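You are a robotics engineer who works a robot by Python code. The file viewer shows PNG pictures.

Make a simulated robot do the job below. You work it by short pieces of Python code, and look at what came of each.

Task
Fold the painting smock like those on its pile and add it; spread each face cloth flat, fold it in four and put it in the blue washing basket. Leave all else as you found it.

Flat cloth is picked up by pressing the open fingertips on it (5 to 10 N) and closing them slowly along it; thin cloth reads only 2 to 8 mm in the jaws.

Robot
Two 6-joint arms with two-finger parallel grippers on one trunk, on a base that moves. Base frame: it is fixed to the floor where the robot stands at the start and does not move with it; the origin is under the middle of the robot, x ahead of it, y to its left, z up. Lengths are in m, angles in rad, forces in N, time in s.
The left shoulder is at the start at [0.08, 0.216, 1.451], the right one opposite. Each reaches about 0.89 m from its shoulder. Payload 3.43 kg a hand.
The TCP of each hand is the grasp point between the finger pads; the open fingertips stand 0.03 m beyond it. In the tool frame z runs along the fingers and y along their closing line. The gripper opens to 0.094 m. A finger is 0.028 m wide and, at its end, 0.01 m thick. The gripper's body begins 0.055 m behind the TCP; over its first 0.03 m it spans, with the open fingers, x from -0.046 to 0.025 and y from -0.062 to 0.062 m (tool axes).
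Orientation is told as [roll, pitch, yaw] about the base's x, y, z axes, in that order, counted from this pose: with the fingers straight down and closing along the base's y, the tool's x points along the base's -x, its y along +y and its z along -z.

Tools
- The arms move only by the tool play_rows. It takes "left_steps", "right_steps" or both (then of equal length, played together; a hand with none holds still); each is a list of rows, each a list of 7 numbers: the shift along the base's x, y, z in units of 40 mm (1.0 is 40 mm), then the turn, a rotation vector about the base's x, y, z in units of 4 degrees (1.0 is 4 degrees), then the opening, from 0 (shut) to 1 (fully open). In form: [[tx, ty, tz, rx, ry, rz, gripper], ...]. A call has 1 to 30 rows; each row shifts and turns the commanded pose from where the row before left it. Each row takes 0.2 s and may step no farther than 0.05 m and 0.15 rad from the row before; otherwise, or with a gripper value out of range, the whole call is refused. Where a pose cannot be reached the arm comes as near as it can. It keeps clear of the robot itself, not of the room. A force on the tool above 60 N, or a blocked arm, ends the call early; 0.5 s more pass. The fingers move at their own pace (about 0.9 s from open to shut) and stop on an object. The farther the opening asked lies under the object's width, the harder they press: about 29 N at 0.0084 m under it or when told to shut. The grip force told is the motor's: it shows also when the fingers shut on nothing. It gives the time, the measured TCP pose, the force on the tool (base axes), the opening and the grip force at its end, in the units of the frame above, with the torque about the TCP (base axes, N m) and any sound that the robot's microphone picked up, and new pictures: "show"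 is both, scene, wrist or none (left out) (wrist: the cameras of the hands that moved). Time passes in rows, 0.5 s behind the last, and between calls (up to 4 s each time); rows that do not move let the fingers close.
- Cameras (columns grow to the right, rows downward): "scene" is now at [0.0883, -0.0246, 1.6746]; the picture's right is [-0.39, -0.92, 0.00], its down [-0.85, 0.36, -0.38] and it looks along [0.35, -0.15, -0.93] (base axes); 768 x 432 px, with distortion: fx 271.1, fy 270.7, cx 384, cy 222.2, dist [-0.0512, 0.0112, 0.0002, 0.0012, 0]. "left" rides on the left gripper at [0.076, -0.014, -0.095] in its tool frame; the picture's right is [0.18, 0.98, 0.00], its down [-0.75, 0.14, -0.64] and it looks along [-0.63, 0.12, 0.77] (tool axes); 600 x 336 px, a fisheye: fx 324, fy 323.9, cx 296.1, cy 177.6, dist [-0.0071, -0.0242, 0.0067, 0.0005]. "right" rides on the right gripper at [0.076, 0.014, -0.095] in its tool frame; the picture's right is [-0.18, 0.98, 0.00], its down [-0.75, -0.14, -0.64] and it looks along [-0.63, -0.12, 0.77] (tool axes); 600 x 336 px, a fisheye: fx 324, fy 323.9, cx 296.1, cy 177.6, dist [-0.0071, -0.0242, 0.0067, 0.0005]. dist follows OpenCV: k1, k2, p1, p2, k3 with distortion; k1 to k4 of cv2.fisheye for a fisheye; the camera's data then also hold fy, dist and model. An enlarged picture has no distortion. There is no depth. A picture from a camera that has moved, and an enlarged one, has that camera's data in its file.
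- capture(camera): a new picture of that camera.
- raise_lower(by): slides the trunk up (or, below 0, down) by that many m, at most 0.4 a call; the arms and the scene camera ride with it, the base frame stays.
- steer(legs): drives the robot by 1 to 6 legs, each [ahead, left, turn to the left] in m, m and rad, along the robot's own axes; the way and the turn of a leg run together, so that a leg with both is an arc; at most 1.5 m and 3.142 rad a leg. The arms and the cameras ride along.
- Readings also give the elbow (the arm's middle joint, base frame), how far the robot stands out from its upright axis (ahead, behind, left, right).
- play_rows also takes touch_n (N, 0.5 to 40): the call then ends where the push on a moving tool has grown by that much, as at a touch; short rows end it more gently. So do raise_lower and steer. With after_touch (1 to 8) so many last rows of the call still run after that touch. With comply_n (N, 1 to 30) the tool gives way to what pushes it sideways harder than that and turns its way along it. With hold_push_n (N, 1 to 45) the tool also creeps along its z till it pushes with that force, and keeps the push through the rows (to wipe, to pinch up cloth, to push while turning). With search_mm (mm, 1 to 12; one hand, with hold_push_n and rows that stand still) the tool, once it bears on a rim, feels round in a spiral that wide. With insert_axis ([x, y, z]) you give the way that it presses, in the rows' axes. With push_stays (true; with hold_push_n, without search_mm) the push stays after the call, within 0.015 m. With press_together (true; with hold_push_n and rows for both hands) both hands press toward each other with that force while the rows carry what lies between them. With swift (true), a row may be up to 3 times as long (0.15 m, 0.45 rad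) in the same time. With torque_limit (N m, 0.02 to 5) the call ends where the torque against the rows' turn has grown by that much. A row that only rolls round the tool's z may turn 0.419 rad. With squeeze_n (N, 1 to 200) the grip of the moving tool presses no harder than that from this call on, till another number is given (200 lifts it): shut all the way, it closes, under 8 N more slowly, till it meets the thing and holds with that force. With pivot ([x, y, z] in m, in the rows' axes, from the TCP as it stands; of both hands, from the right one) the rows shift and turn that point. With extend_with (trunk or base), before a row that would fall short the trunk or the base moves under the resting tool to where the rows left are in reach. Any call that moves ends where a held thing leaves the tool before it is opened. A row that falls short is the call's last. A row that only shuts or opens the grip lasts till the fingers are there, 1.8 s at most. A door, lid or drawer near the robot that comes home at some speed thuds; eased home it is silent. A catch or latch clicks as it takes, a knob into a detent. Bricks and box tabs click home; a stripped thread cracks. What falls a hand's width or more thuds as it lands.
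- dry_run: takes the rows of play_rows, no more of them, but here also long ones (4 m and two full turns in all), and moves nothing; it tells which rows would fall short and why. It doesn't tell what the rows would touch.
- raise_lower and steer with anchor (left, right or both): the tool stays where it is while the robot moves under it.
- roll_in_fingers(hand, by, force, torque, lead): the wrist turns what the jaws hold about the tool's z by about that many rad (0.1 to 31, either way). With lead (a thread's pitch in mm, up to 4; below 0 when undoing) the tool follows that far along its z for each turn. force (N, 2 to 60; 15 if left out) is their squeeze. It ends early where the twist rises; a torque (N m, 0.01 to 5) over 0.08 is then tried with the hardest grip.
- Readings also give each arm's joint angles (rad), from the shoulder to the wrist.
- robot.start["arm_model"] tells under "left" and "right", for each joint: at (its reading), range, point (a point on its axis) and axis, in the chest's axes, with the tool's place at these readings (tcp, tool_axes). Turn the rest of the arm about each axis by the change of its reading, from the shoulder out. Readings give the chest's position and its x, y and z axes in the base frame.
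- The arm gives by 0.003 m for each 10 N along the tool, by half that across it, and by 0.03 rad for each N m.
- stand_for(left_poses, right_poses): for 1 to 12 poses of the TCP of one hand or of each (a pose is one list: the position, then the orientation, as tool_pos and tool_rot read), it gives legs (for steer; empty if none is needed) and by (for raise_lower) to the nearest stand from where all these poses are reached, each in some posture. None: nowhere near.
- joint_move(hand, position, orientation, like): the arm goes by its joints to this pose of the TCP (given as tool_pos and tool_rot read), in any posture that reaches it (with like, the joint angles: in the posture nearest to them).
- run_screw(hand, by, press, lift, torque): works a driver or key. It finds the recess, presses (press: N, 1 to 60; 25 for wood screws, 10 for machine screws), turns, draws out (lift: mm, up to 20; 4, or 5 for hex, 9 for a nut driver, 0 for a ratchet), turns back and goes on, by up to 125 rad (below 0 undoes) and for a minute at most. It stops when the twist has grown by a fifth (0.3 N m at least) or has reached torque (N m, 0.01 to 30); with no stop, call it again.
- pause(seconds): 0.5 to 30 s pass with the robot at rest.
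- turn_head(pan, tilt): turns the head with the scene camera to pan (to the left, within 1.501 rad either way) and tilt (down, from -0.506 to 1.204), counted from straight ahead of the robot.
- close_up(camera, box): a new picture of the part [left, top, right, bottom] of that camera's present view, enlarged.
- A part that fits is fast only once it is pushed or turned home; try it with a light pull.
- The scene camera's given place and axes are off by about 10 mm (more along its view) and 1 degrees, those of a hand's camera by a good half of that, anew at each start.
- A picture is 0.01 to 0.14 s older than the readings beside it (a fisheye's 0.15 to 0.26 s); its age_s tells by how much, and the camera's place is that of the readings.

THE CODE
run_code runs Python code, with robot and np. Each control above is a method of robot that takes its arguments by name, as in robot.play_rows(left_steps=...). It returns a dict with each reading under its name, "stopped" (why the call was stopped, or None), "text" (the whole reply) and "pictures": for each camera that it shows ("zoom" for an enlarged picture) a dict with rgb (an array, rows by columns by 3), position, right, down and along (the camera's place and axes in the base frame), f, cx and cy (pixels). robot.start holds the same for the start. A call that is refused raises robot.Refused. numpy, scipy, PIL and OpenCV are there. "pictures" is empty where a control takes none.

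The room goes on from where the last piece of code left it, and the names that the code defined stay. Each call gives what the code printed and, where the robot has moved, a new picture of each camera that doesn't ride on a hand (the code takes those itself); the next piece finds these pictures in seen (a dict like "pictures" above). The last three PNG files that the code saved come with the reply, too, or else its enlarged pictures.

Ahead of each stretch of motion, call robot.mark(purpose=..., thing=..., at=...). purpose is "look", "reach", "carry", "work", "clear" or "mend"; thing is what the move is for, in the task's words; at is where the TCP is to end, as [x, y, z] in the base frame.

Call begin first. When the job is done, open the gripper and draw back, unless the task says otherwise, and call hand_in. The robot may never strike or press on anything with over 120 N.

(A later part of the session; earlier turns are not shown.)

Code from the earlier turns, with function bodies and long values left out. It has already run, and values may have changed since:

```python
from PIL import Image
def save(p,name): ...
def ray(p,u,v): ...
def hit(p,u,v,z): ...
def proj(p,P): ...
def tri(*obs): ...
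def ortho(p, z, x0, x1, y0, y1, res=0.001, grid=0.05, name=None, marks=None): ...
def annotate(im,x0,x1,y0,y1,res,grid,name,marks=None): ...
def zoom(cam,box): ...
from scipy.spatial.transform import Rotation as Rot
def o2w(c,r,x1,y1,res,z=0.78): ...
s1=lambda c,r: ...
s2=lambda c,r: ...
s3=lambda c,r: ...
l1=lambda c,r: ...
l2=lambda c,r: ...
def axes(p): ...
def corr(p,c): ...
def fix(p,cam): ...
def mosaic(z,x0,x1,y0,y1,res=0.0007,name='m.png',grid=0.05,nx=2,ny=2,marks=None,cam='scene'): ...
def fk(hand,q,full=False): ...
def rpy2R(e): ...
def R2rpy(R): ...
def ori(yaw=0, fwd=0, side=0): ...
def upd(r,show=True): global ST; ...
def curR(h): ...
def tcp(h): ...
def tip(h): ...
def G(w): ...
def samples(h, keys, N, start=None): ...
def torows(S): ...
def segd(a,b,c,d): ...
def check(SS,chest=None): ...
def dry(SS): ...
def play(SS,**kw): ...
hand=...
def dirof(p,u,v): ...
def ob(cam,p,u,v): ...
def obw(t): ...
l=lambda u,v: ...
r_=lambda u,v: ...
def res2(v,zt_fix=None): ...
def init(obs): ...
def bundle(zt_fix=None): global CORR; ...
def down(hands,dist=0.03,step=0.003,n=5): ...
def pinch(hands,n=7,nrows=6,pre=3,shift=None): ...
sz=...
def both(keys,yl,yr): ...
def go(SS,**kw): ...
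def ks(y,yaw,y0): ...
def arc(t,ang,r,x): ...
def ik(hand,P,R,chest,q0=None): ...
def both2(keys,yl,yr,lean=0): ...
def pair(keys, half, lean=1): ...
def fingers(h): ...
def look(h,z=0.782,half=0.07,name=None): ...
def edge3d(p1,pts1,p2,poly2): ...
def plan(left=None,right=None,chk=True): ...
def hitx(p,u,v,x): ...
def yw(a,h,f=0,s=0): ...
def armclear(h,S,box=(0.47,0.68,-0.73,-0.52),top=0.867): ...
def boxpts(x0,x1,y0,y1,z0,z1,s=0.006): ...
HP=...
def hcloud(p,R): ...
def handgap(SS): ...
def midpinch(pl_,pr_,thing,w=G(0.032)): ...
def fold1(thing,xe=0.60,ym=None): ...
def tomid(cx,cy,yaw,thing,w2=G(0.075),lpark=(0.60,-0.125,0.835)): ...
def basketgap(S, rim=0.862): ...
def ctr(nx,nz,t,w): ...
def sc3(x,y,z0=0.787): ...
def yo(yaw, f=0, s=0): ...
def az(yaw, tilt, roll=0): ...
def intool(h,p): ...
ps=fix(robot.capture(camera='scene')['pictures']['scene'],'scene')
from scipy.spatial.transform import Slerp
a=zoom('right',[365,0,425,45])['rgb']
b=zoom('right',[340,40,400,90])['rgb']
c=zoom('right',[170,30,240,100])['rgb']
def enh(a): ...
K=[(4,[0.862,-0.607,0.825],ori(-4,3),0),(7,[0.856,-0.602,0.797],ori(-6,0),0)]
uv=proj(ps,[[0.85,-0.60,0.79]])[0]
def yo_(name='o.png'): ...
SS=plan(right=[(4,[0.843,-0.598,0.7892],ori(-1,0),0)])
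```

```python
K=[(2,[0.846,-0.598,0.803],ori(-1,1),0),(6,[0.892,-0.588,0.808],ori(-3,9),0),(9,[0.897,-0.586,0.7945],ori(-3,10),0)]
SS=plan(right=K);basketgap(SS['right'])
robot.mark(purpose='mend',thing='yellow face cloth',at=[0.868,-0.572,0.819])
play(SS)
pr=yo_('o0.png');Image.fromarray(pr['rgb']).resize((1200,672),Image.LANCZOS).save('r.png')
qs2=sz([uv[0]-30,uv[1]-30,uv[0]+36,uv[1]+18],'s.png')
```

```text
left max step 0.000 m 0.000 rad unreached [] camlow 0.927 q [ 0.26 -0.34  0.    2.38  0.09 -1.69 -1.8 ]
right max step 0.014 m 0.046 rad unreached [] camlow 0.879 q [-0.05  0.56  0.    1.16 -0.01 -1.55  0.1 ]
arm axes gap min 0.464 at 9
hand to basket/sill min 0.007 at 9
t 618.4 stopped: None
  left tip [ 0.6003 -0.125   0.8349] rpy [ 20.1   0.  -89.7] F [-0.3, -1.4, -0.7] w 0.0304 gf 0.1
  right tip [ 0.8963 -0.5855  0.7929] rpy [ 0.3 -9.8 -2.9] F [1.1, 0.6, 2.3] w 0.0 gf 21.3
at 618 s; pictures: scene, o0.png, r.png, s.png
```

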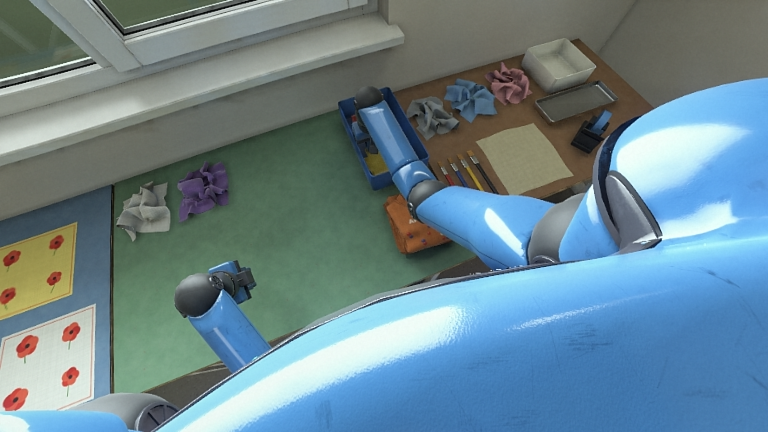

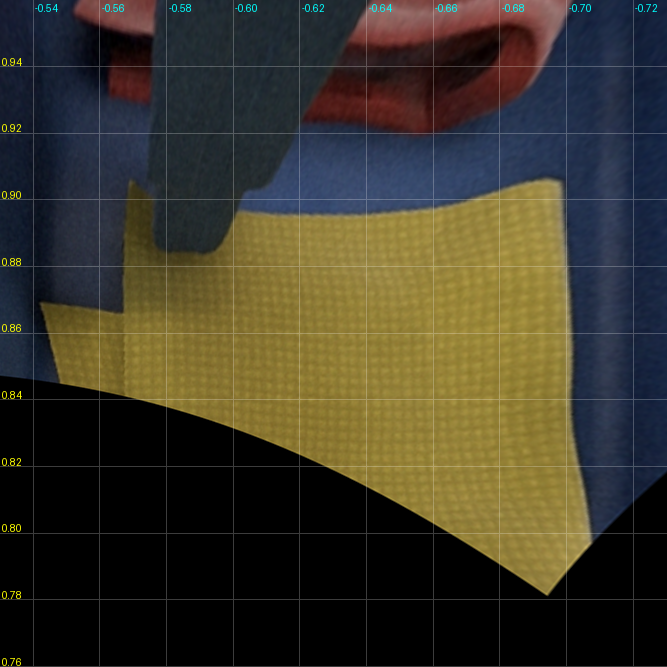

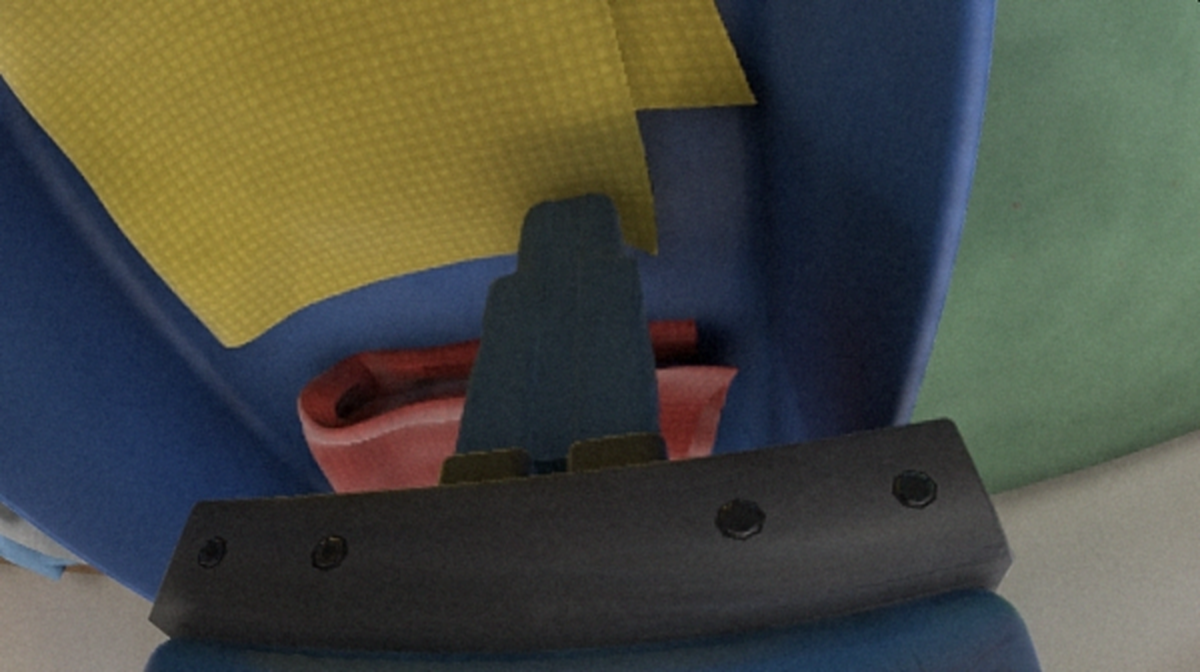

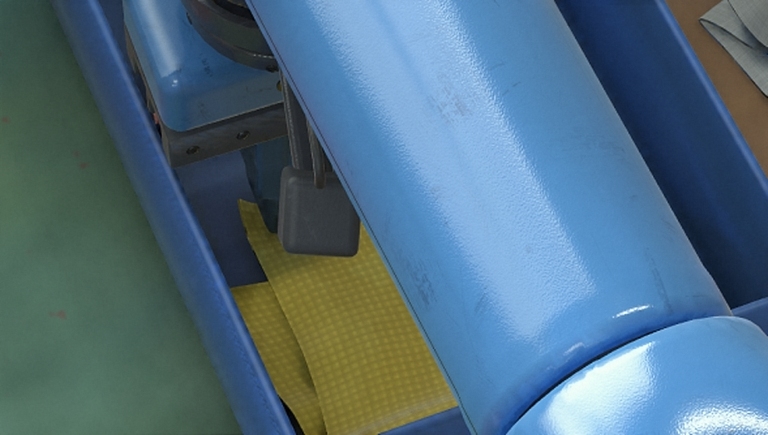

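```python
SS=plan(right=[(3,[0.8965,-0.585,0.7885],ori(-3,10,2),0),(5,[0.8965,-0.585,0.7885],ori(-3,10,2),0)])
play(SS,touch_n=6)
```

```text
left max step 0.000 m 0.000 rad unreached [] camlow 0.927 q [ 0.26 -0.34  0.    2.38  0.09 -1.69 -1.8 ]
right max step 0.002 m 0.019 rad unreached [] camlow 0.873 q [-0.03  0.56  0.    1.15  0.03 -1.53  0.09]
arm axes gap min 0.464 at 0
t 619.6 stopped: None
  left tip [ 0.6    -0.1249  0.8349] rpy [ 20.1   0.  -89.7] F [-0.3, -1.9, -0.2] w 0.0304 gf 0.2
  right tip [ 0.8968 -0.5855  0.7903] rpy [ 2.5 -9.8 -3.3] F [0.3, 0.9, 5.5] w 0.0 gf 21.3
at 620 s; pictures: scene
```

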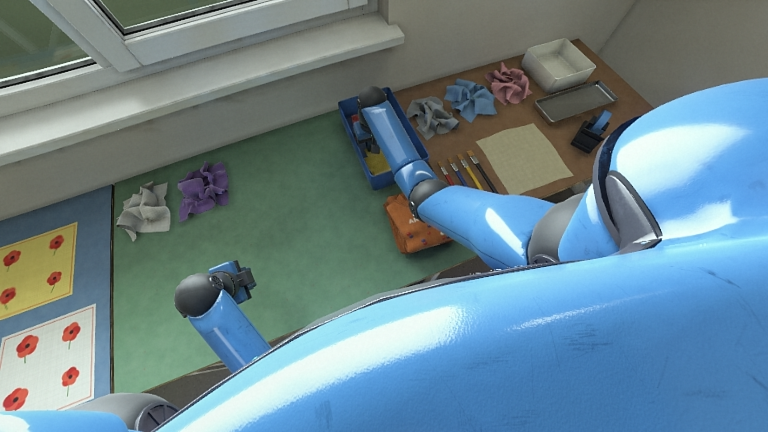

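```python
r=upd(robot.play_rows(right_steps=[[-0.004/0.04,0.0022/0.04,0.00015/0.04,0,0,0.3,0]]*4))
pr=yo_('o1.png');Image.fromarray(pr['rgb']).resize((1200,672),Image.LANCZOS).save('r.png')
qs2=sz([uv[0]-30,uv[1]-30,uv[0]+36,uv[1]+18],'s.png')
```

```text
t 620.8 stopped: None
  left tip [ 0.6001 -0.1249  0.835 ] rpy [ 20.1   0.  -89.7] F [-0.2, -1.9, -0.1] w 0.0304 gf 0.0
  right tip [ 0.8809 -0.5764  0.7903] rpy [ 2.4 -9.9  1.4] F [5.9, 0.0, 3.9] w 0.0 gf 21.1
at 621 s; pictures: scene, o1.png, r.png, s.png
```

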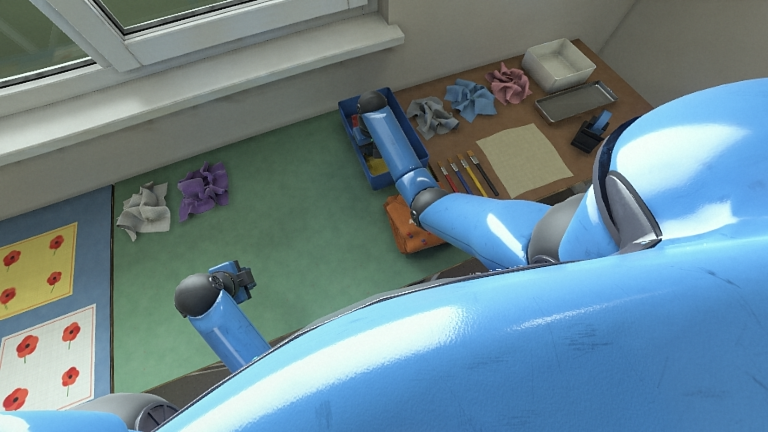

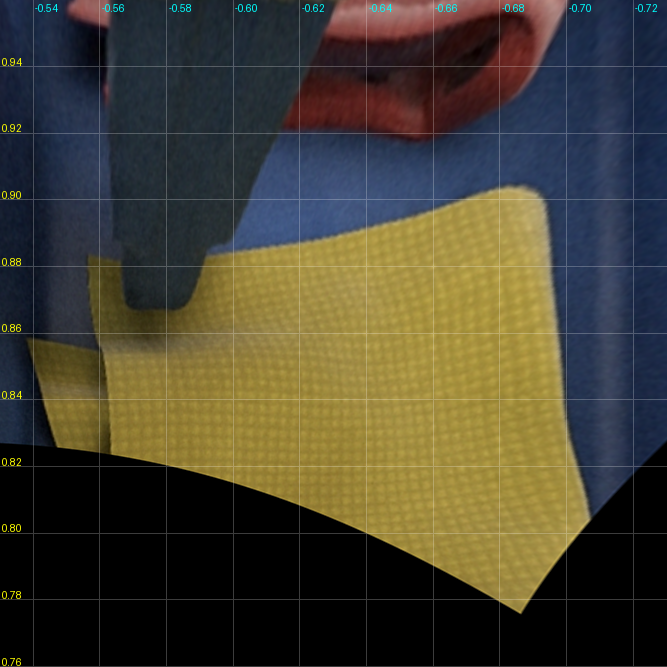

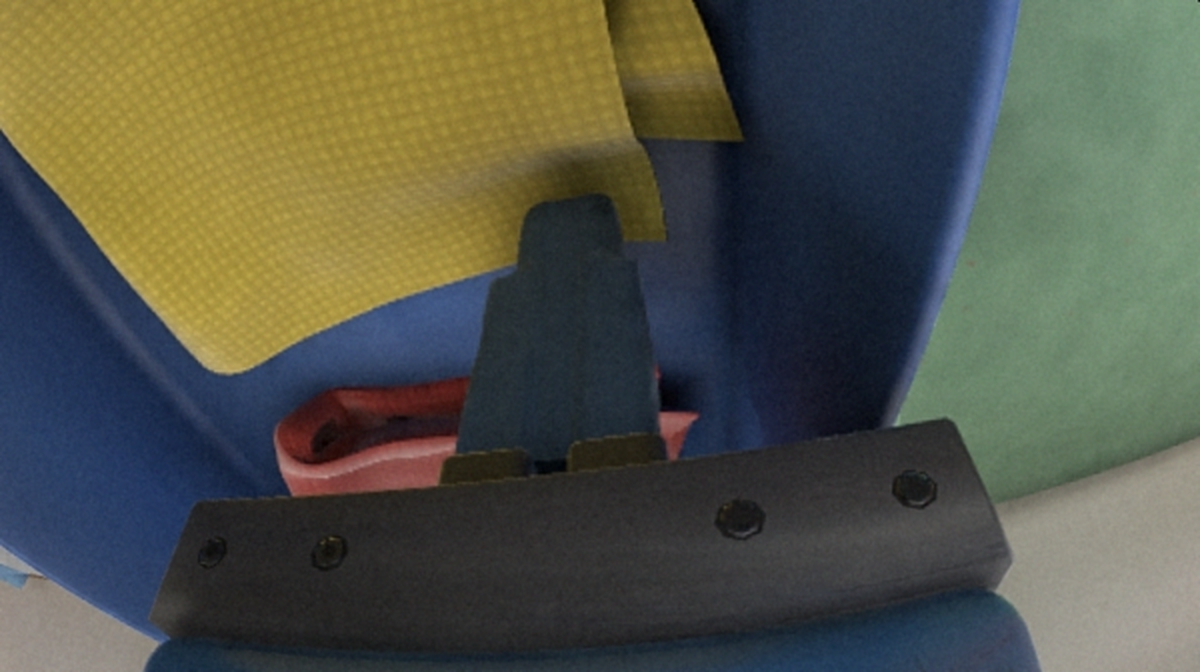

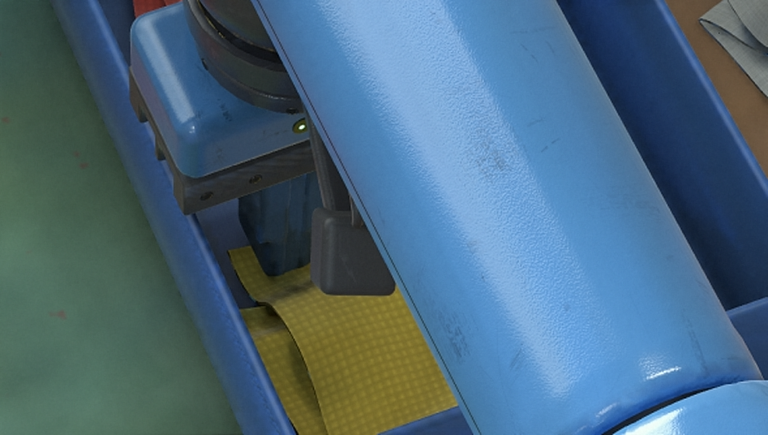

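```python
K=[(3,[0.880,-0.578,0.812],ori(2,8,1),0),(8,[0.838,-0.668,0.83],ori(4,2,0),G(0.028))]
SS=plan(right=K);basketgap(SS['right'])
robot.mark(purpose='mend',thing='yellow face cloth',at=[0.834,-0.683,0.816])
play(SS)
pr=yo_('o1.png');Image.fromarray(pr['rgb']).resize((1200,672),Image.LANCZOS).save('r.png')
uv=proj(ps,[[0.83,-0.63,0.79]])[0]
qs2=sz([uv[0]-36,uv[1]-30,uv[0]+36,uv[1]+24],'s.png')
```

```text
left max step 0.000 m 0.000 rad unreached [] camlow 0.927 q [ 0.26 -0.34  0.    2.38  0.09 -1.69 -1.8 ]
right max step 0.029 m 0.030 rad unreached [] camlow 0.875 q [ 0.11  0.5   0.    1.38  0.   -1.85 -0.18]
arm axes gap min 0.461 at 2
hand to basket/sill min 0.000 at 2
t 622.8 stopped: None
  left tip [ 0.6003 -0.125   0.8349] rpy [ 20.1   0.  -89.7] F [-0.1, -1.9, -0.1] w 0.0304 gf 0.0
  right tip [ 0.8374 -0.668   0.8283] rpy [-0.1 -2.1  4.4] F [2.0, 0.4, 1.5] w 0.0286 gf 0.0
at 623 s; pictures: scene, o1.png, r.png, s.png
```

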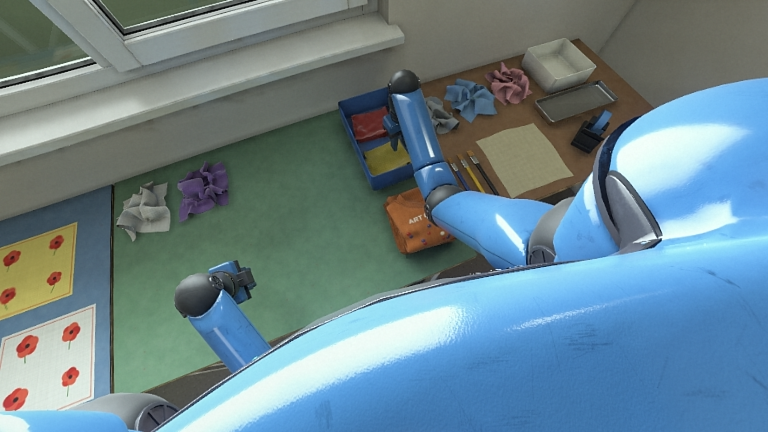

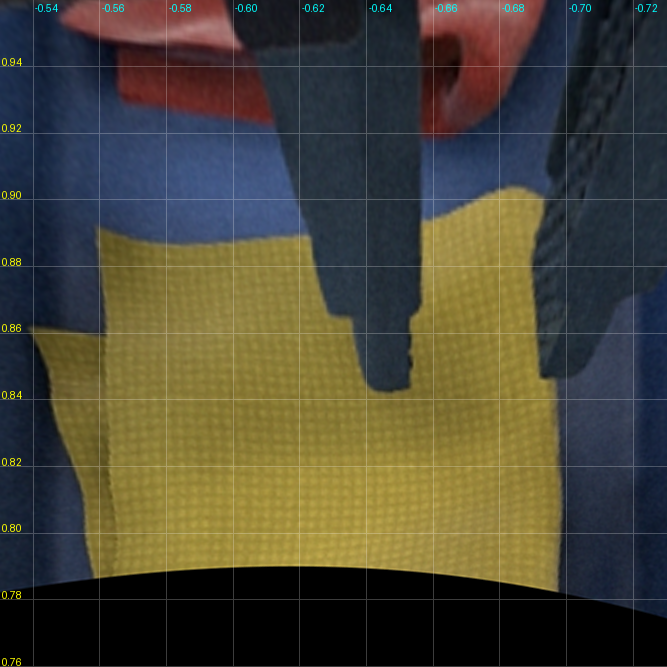

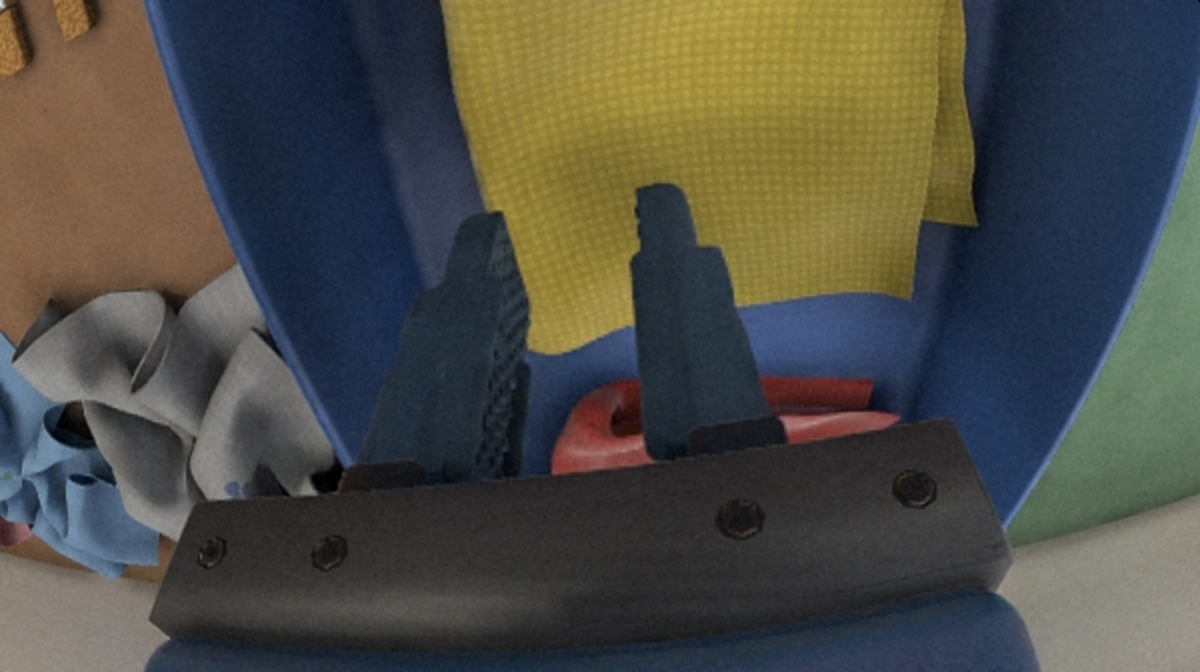

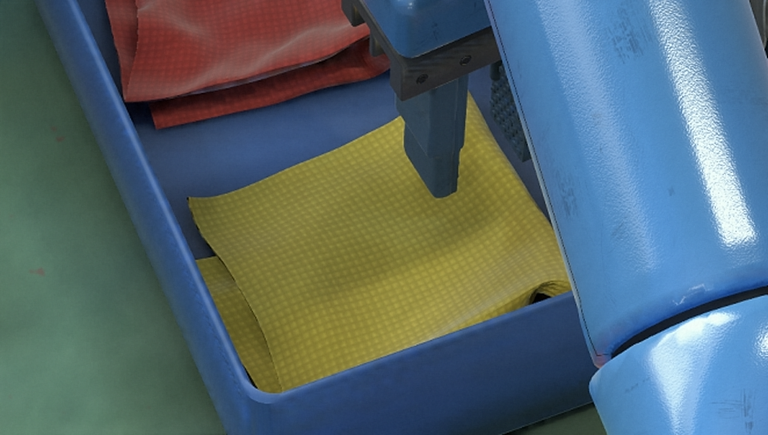

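```python
a=tri((pr,455.5,149.5),(qs2,188,197));print('top',a)
o,d=ray(pr,488.5,113)
for y in(-0.546,-0.549,-0.552): print('low',(o+d*(y-o[1])/d[1]).round(4))
print('cross',tri((pr,461.5,110.5),(qs2,216,255)))
print('nose far',tri((pr,268,174),(qs2,468,92)))
for uvs in[(500,150),(525,185),(548,218)]:
    best=min((tri((qs2,*uvs),(pr,*w)) for w in np.concatenate([np.linspace((221,0),(228,50),30),np.linspace((228,50),(244,104),30),np.linspace((244,104),(265,172),30)])),key=lambda r:r[1][0]);print(uvs,best)
print(HP.shape,[ (round(z,3),HP[np.abs(HP[:,2]-z)<0.004][:,1].max().round(4)) for z in np.arange(-0.07,0.031,0.01) if (np.abs(HP[:,2]-z)<0.004).any()])
```

```text
top (array([ 0.8871, -0.5615,  0.7932]), [0.0004, 0.0004])
low [ 0.8555 -0.546   0.7986]
low [ 0.8529 -0.549   0.8027]
low [ 0.8503 -0.552   0.8069]
cross (array([ 0.8576, -0.562 ,  0.7901]), [0.0009, 0.0009])
nose far (array([ 0.8724, -0.6832,  0.8179]), [0.002, 0.002])
(500, 150) (array([ 0.8678, -0.6971,  0.7763]), [0.0, 0.0])
(525, 185) (array([ 0.8453, -0.6983,  0.7782]), [0.0001, 0.0001])
(548, 218) (array([ 0.8242, -0.6993,  0.7803]), [0.0001, 0.0001])
(5495, 3) [(np.float64(-0.07), np.float64(0.062)), (np.float64(-0.06), np.float64(0.062)), (np.float64(-0.05), np.float64(0.03)), (np.float64(-0.04), np.float64(0.03)), (np.float64(-0.03), np.float64(0.03)), (np.float64(-0.02), np.float64(0.03)), (np.float64(-0.01), np.float64(0.03)), (np.float64(0.0), np.float64(0.03)), (np.float64(0.01), np.float64(0.03)), (np.float64(0.02), np.float64(0.03)), (np.float64(0.03), np.float64(0.03))]
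at 623 s; pictures: none, as the robot has not moved
```

```python
K=[(3,[0.832,-0.682,0.808],ori(4,0.5,-1.5),G(0.028)),(6,[0.831,-0.6845,0.794],ori(4,0,-1.5),G(0.028))]
SS=plan(right=K)
play(SS,touch_n=8)
pr=yo_('o1.png');Image.fromarray(pr['rgb']).resize((1200,672),Image.LANCZOS).save('r.png')
qs2=sz([uv[0]-36,uv[1]-30,uv[0]+36,uv[1]+24],'s.png')
```

```text
left max step 0.000 m 0.000 rad unreached [] camlow 0.927 q [ 0.26 -0.34  0.    2.38  0.09 -1.69 -1.8 ]
right max step 0.011 m 0.018 rad unreached [] camlow 0.894 q [ 0.13  0.49  0.    1.29 -0.03 -1.78 -0.2 ]
arm axes gap min 0.491 at 0
t 624.9 stopped: None
  left tip [ 0.6004 -0.125   0.8349] rpy [ 20.1   0.  -89.7] F [-0.2, -1.9, 0.0] w 0.0304 gf 0.0
  right tip [ 0.8307 -0.6841  0.7947] rpy [-1.4  0.4  4. ] F [2.4, 1.5, 1.2] w 0.0286 gf 0.1
at 625 s; pictures: scene, o1.png, r.png, s.png
```

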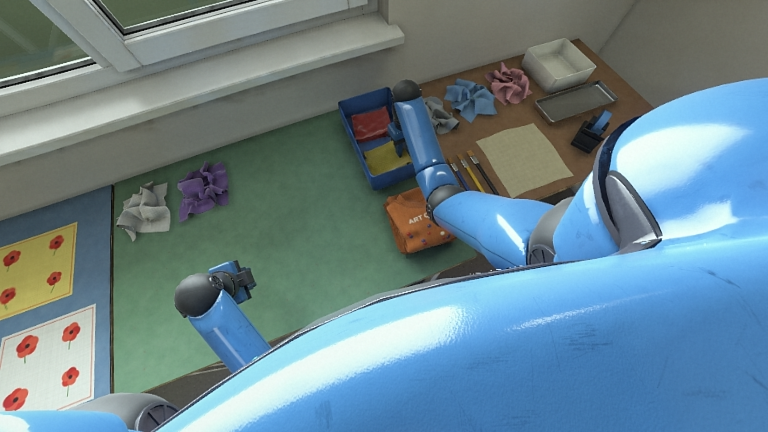

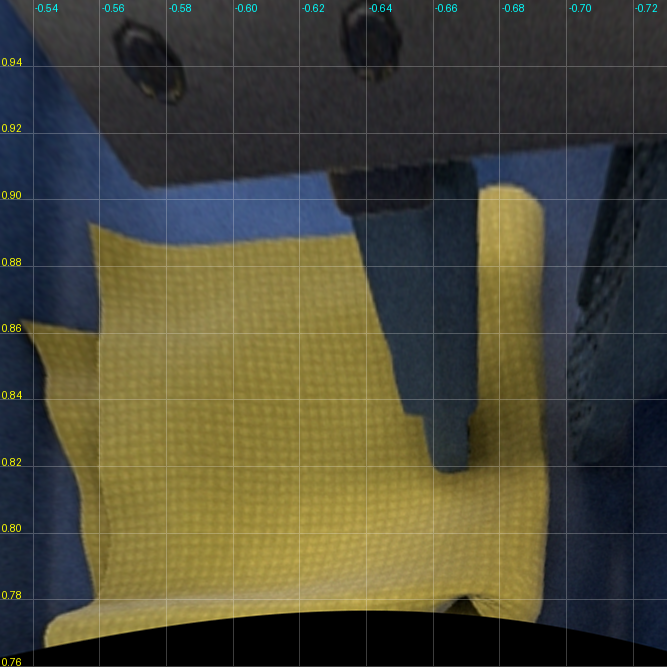

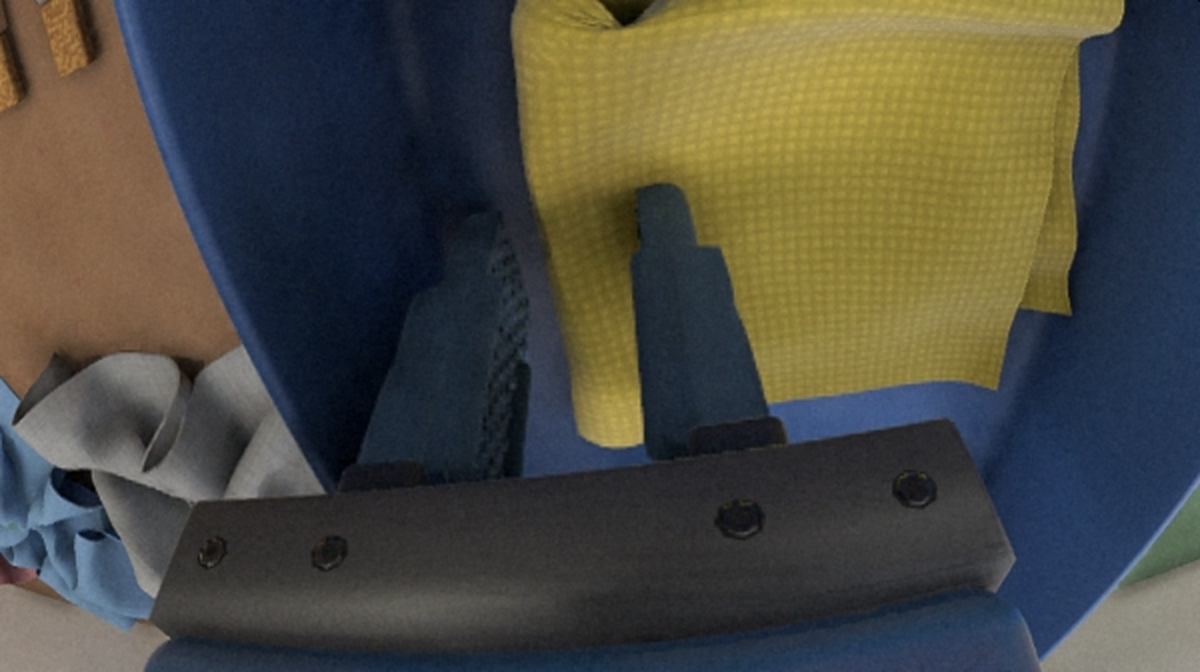

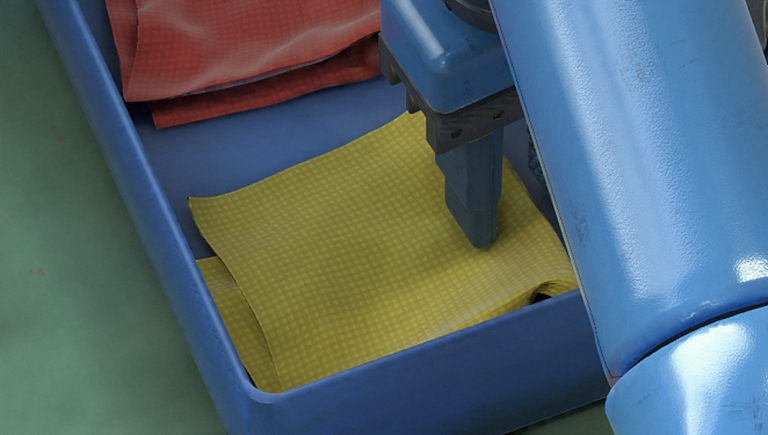

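```python
pinch(['right'],n=6,nrows=5,pre=3)
pr=yo_('o1.png');Image.fromarray(pr['rgb']).resize((1200,672),Image.LANCZOS).save('r.png')
qs2=sz([uv[0]-36,uv[1]-30,uv[0]+36,uv[1]+24],'s.png')
```

```text
t 627.6 stopped: None
  left tip [ 0.6    -0.1252  0.835 ] rpy [ 20.1   0.  -89.7] F [-0.1, -2.0, -0.2] w 0.0304 gf 0.1
  right tip [ 0.831  -0.6855  0.7894] rpy [-1.8  0.   3.7] F [1.0, -3.9, 7.1] w 0.0021 gf 29.3
at 628 s; pictures: scene, o1.png, r.png, s.png
```

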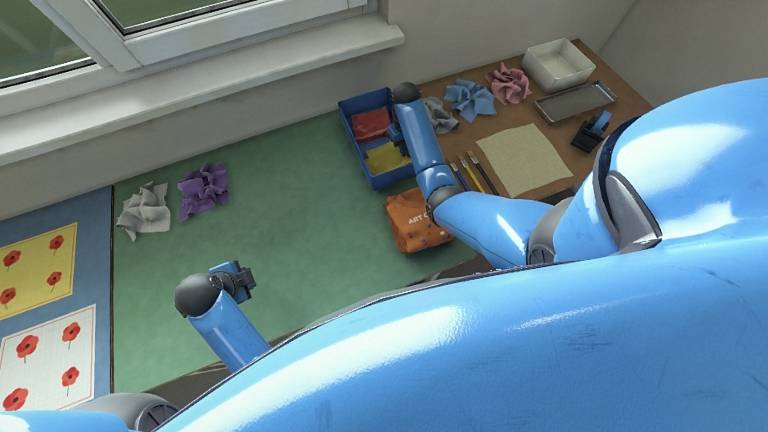

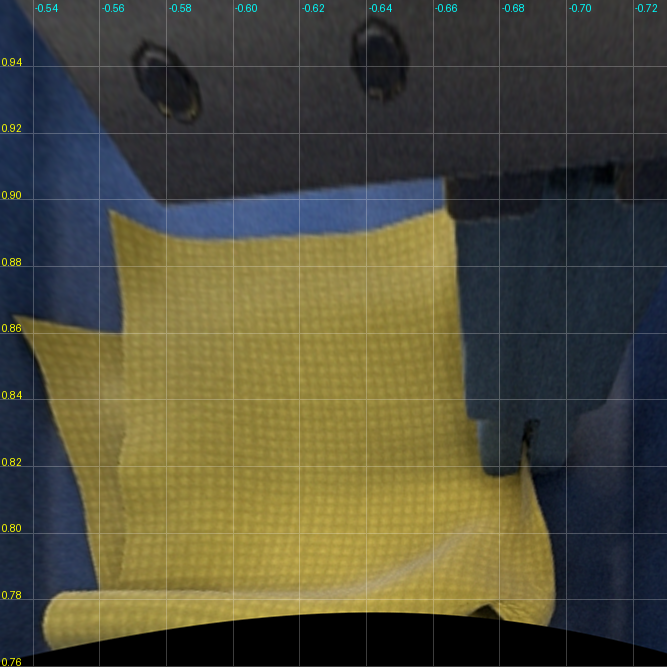

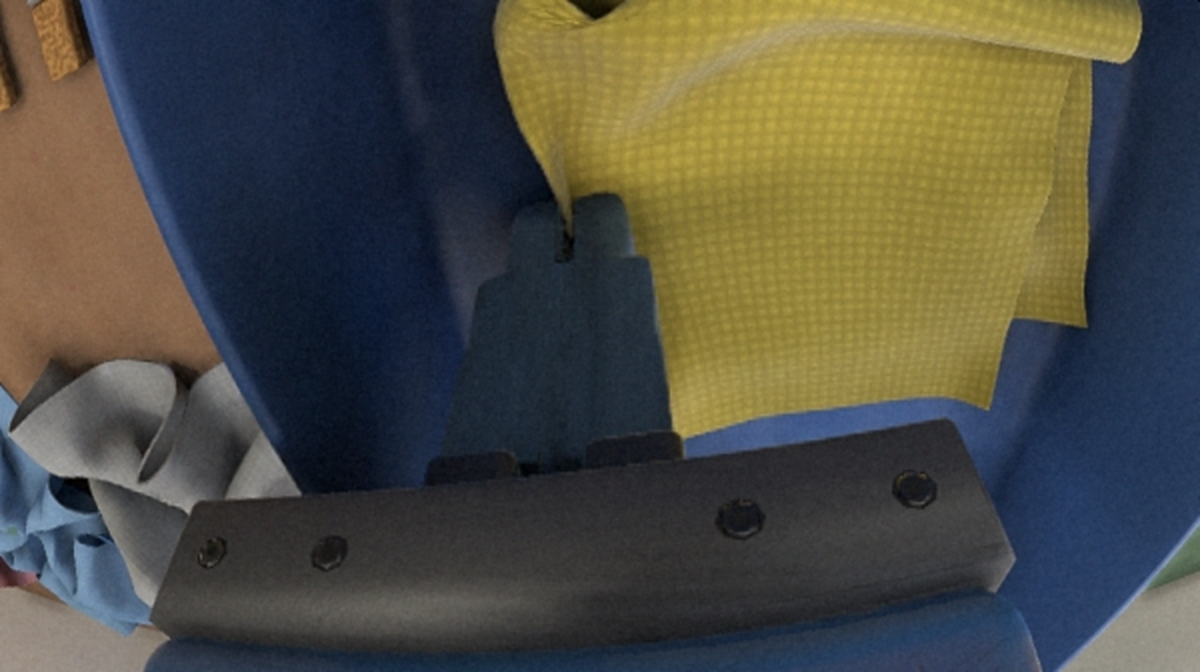

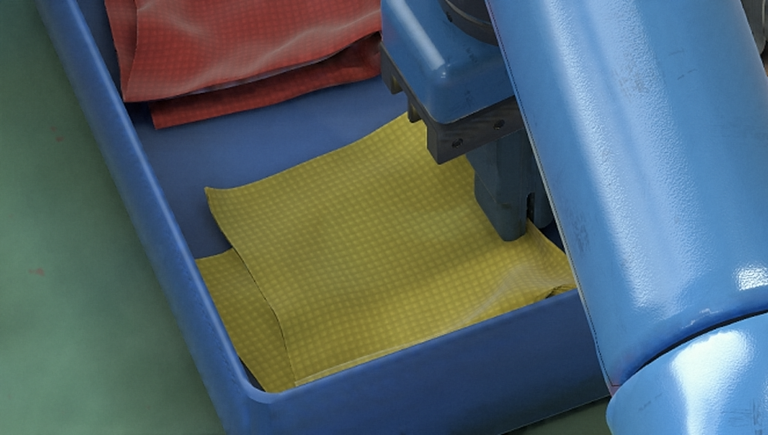

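```python
K=[(3,[0.831,-0.678,0.825],ori(3,3,0),0),(7,[0.832,-0.655,0.885],ori(2,12,0),0),(11,[0.835,-0.63,0.955],ori(0,22,0),0)]
SS=plan(right=K)
robot.mark(purpose='mend',thing='yellow face cloth',at=[0.824,-0.63,0.983])
go(SS)
pr=fix(hand('right',name='r.png'),'right')
uv=proj(ps,[[0.83,-0.63,0.86]])[0]
qs2=sz([uv[0]-48,uv[1]-36,uv[0]+48,uv[1]+36],'s.png')
```

```text
left max step 0.000 m 0.000 rad unreached [] camlow 0.927 q [ 0.26 -0.34  0.    2.38  0.09 -1.69 -1.8 ]
right max step 0.024 m 0.059 rad unreached [] camlow 0.889 q [ 0.04  0.41  0.    1.91  0.02 -1.94 -0.03]
arm axes gap min 0.470 at 11
every row is in reach
t 630.2 stopped: None
  left tip [ 0.6003 -0.125   0.8349] rpy [ 20.1   0.  -89.7] F [1.0, -2.3, 0.4] w 0.0304 gf 0.0
  right tip [ 0.835  -0.6288  0.9528] rpy [  0.7 -21.7  -0.1] F [0.7, 1.6, 1.5] w 0.0021 gf 29.1
at 632 s; pictures: scene, r.png, s.png
```

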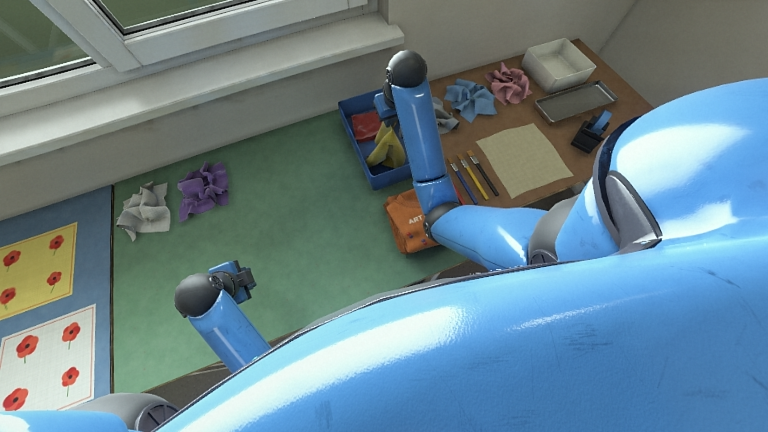

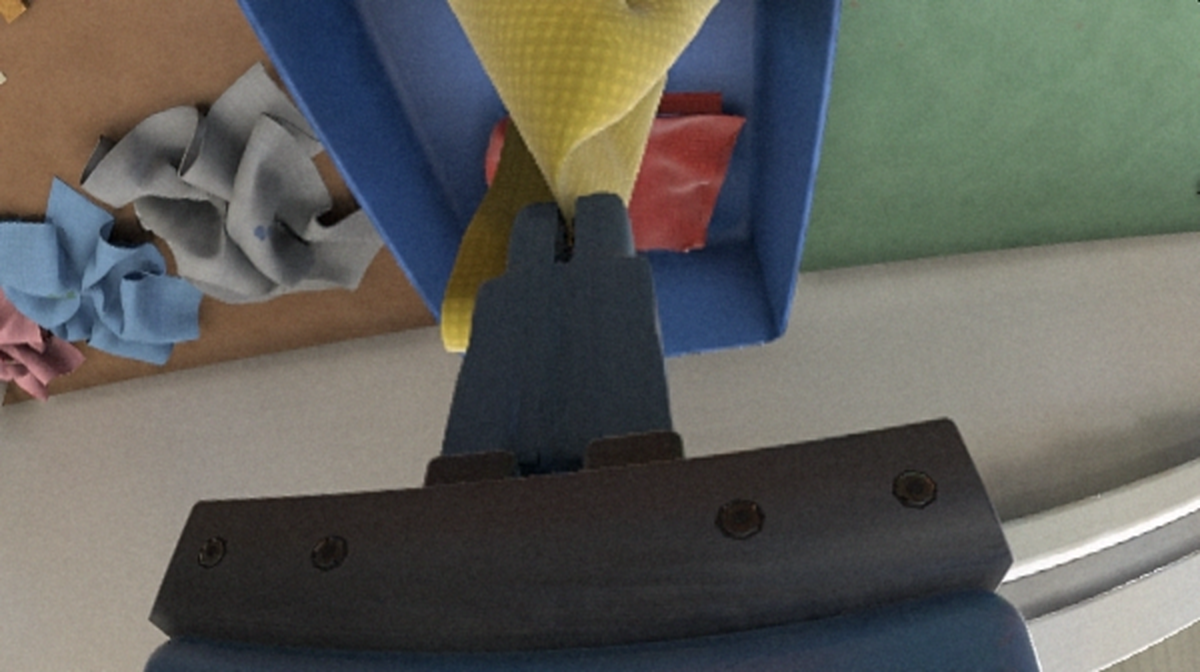

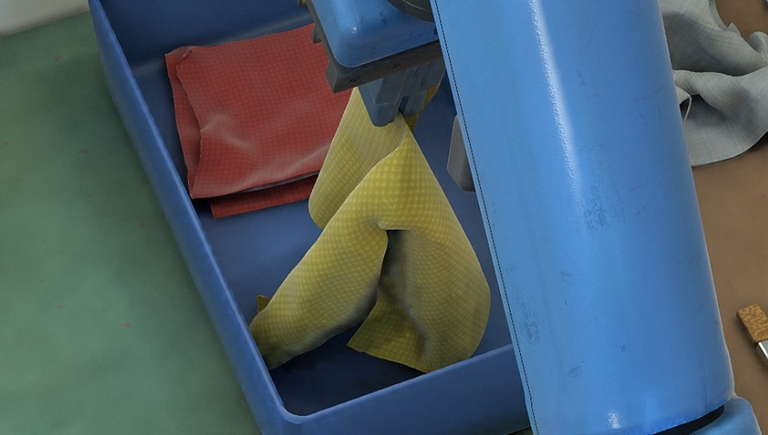

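```python
K=[(4,[0.838,-0.62,1.03],ori(0,35,0),0),(8,[0.842,-0.585,1.095],ori(0,45,0),0),(13,[0.845,-0.48,1.115],ori(0,48,0),0),(18,[0.845,-0.385,1.115],ori(0,48,0),0)]
SS=plan(right=K)
robot.mark(purpose='mend',thing='yellow face cloth',at=[0.823,-0.385,1.135])
go(SS)
pr=fix(hand('right',name='r.png'),'right');pl=fix(hand('left',name='l.png'),'left')
uv=proj(ps,[[0.84,-0.385,0.98]])[0]
qs2=sz([uv[0]-66,uv[1]-48,uv[0]+66,uv[1]+48],'s.png')
```

```text
left max step 0.000 m 0.000 rad unreached [] camlow 0.927 q [ 0.26 -0.34  0.    2.38  0.09 -1.69 -1.8 ]
right max step 0.025 m 0.077 rad unreached [] camlow 1.016 q [-0.56  0.58  0.    2.03 -0.42 -1.83  0.29]
arm axes gap min 0.331 at 18
every row is in reach
t 635.8 stopped: None
  left tip [ 0.6004 -0.125   0.8348] rpy [ 20.1   0.  -89.7] F [0.9, -2.2, 0.5] w 0.0304 gf 0.1
  right tip [ 0.8444 -0.3842  1.1152] rpy [ -0.1 -48.2   0. ] F [1.8, 2.1, 0.1] w 0.0021 gf 29.2
at 637 s; pictures: scene, r.png, l.png, s.png
```

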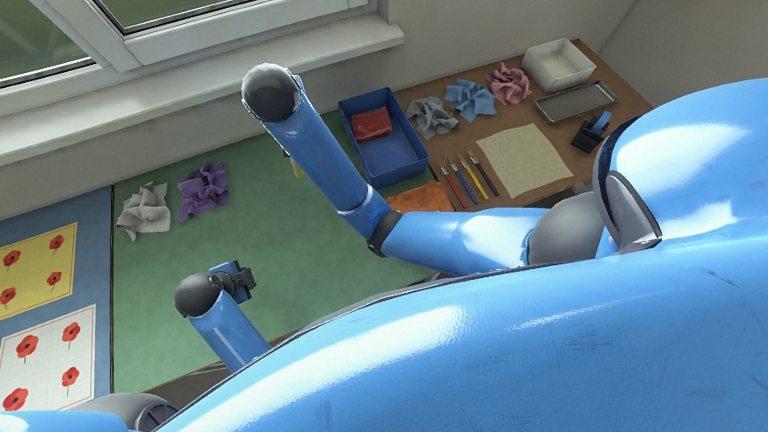

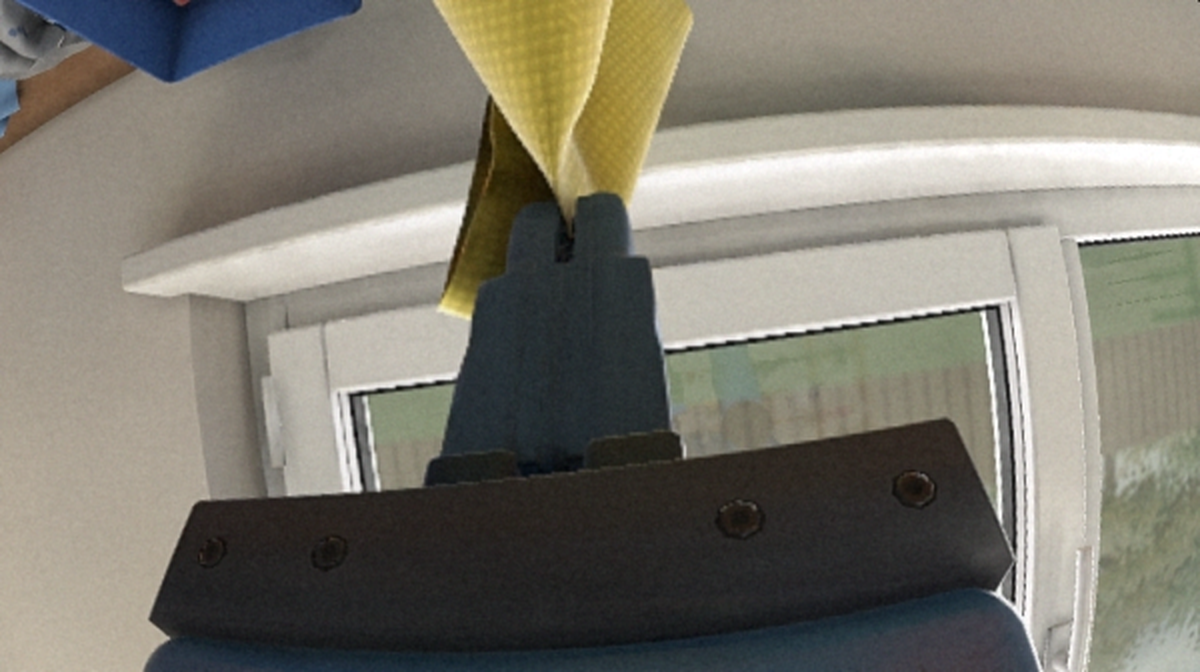

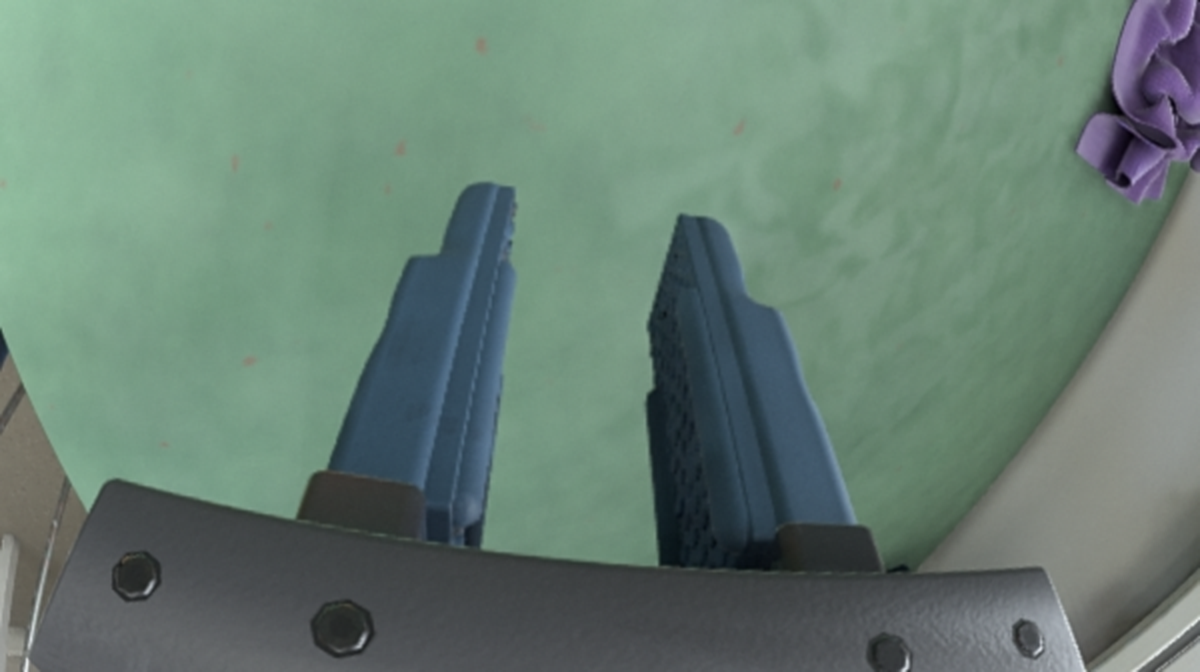

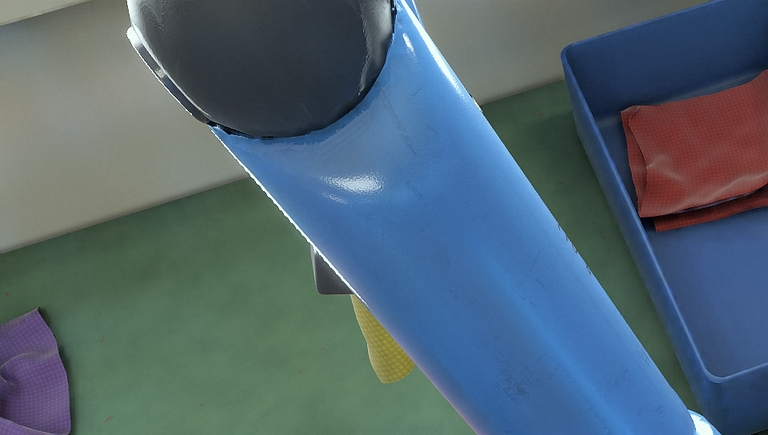

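```python
w=G(0.034)
sl=Slerp([0,1],Rot.from_matrix([curR('left'),az(-44,60)]))
K=[(5,[0.635,-0.16,0.875],sl(0.35).as_matrix(),w),(10,[0.69,-0.225,0.915],sl(0.75).as_matrix(),w),(14,[0.735,-0.28,0.93],az(-44,60),w)]
SS=plan(left=K);handgap(SS)
robot.mark(purpose='mend',thing='yellow face cloth',at=[0.80,-0.35,0.91])
go(SS)
pl=fix(hand('left',name='l.png'),'left')
qs2=sz([uv[0]-66,uv[1]-48,uv[0]+66,uv[1]+48],'s.png')
```

```text
left max step 0.022 m 0.113 rad unreached [] camlow 0.902 q [ 0.15 -0.16  0.    2.2   0.79 -1.32 -0.82]
right max step 0.000 m 0.000 rad unreached [] camlow 1.117 q [-0.57  0.58  0.    2.03 -0.43 -1.83  0.29]
arm axes gap min 0.271 at 14
hand gap min 0.126 at 14
every row is in reach
t 640.6 stopped: None
  left tip [ 0.7354 -0.2802  0.9305] rpy [ -0.2 -60.3 -44.1] F [1.1, -0.5, 0.9] w 0.0333 gf 0.1
  right tip [ 0.8446 -0.3845  1.1152] rpy [ -0.1 -48.2   0.1] F [2.0, 2.1, 0.0] w 0.0021 gf 29.2
at 641 s; pictures: scene, l.png, s.png
```

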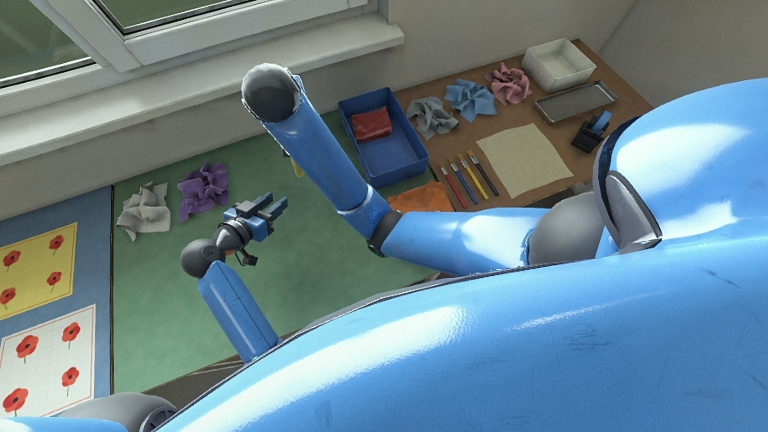

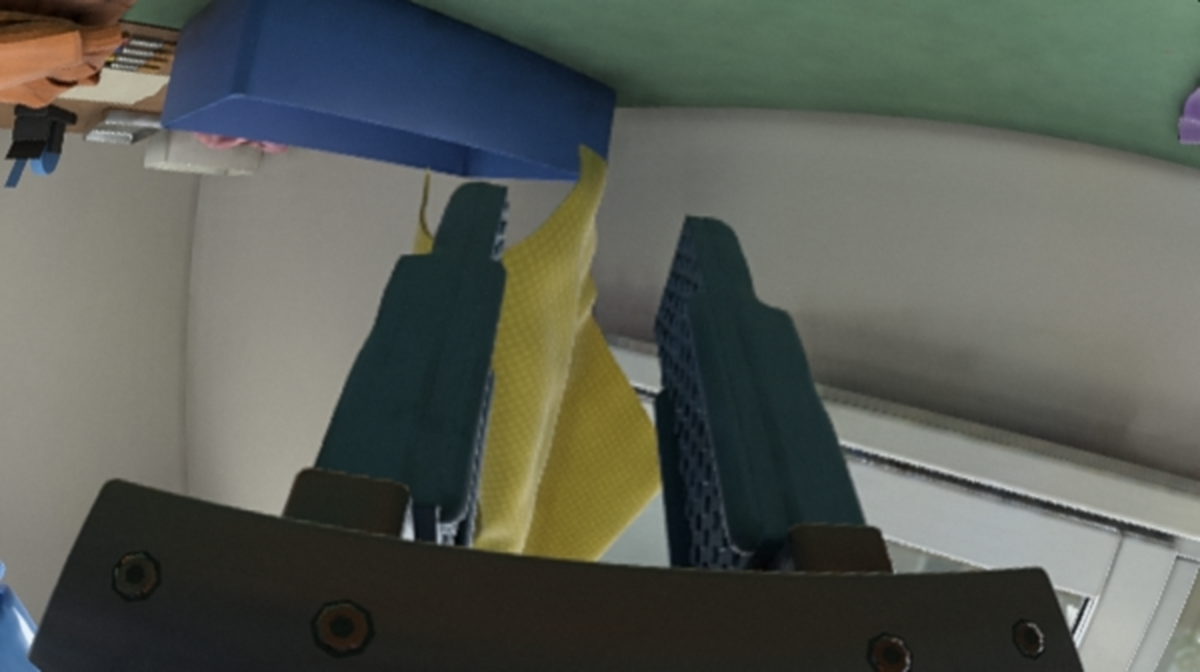

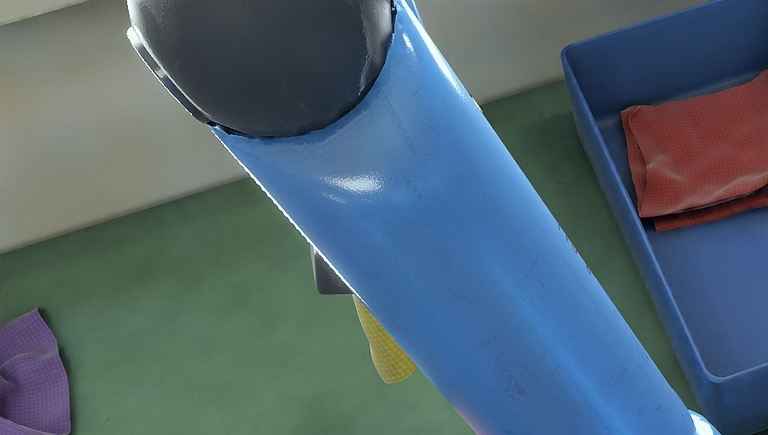

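```python
ql=sz([195,55,355,215],'l.png','left')
c=proj(ps,[[0.81,-0.35,0.92]])[0];print(c)
qs=sz([278,150,322,186],'s.png')
```

```text
[296.77432222 168.68226043]
at 641 s; pictures: l.png, s.png
```

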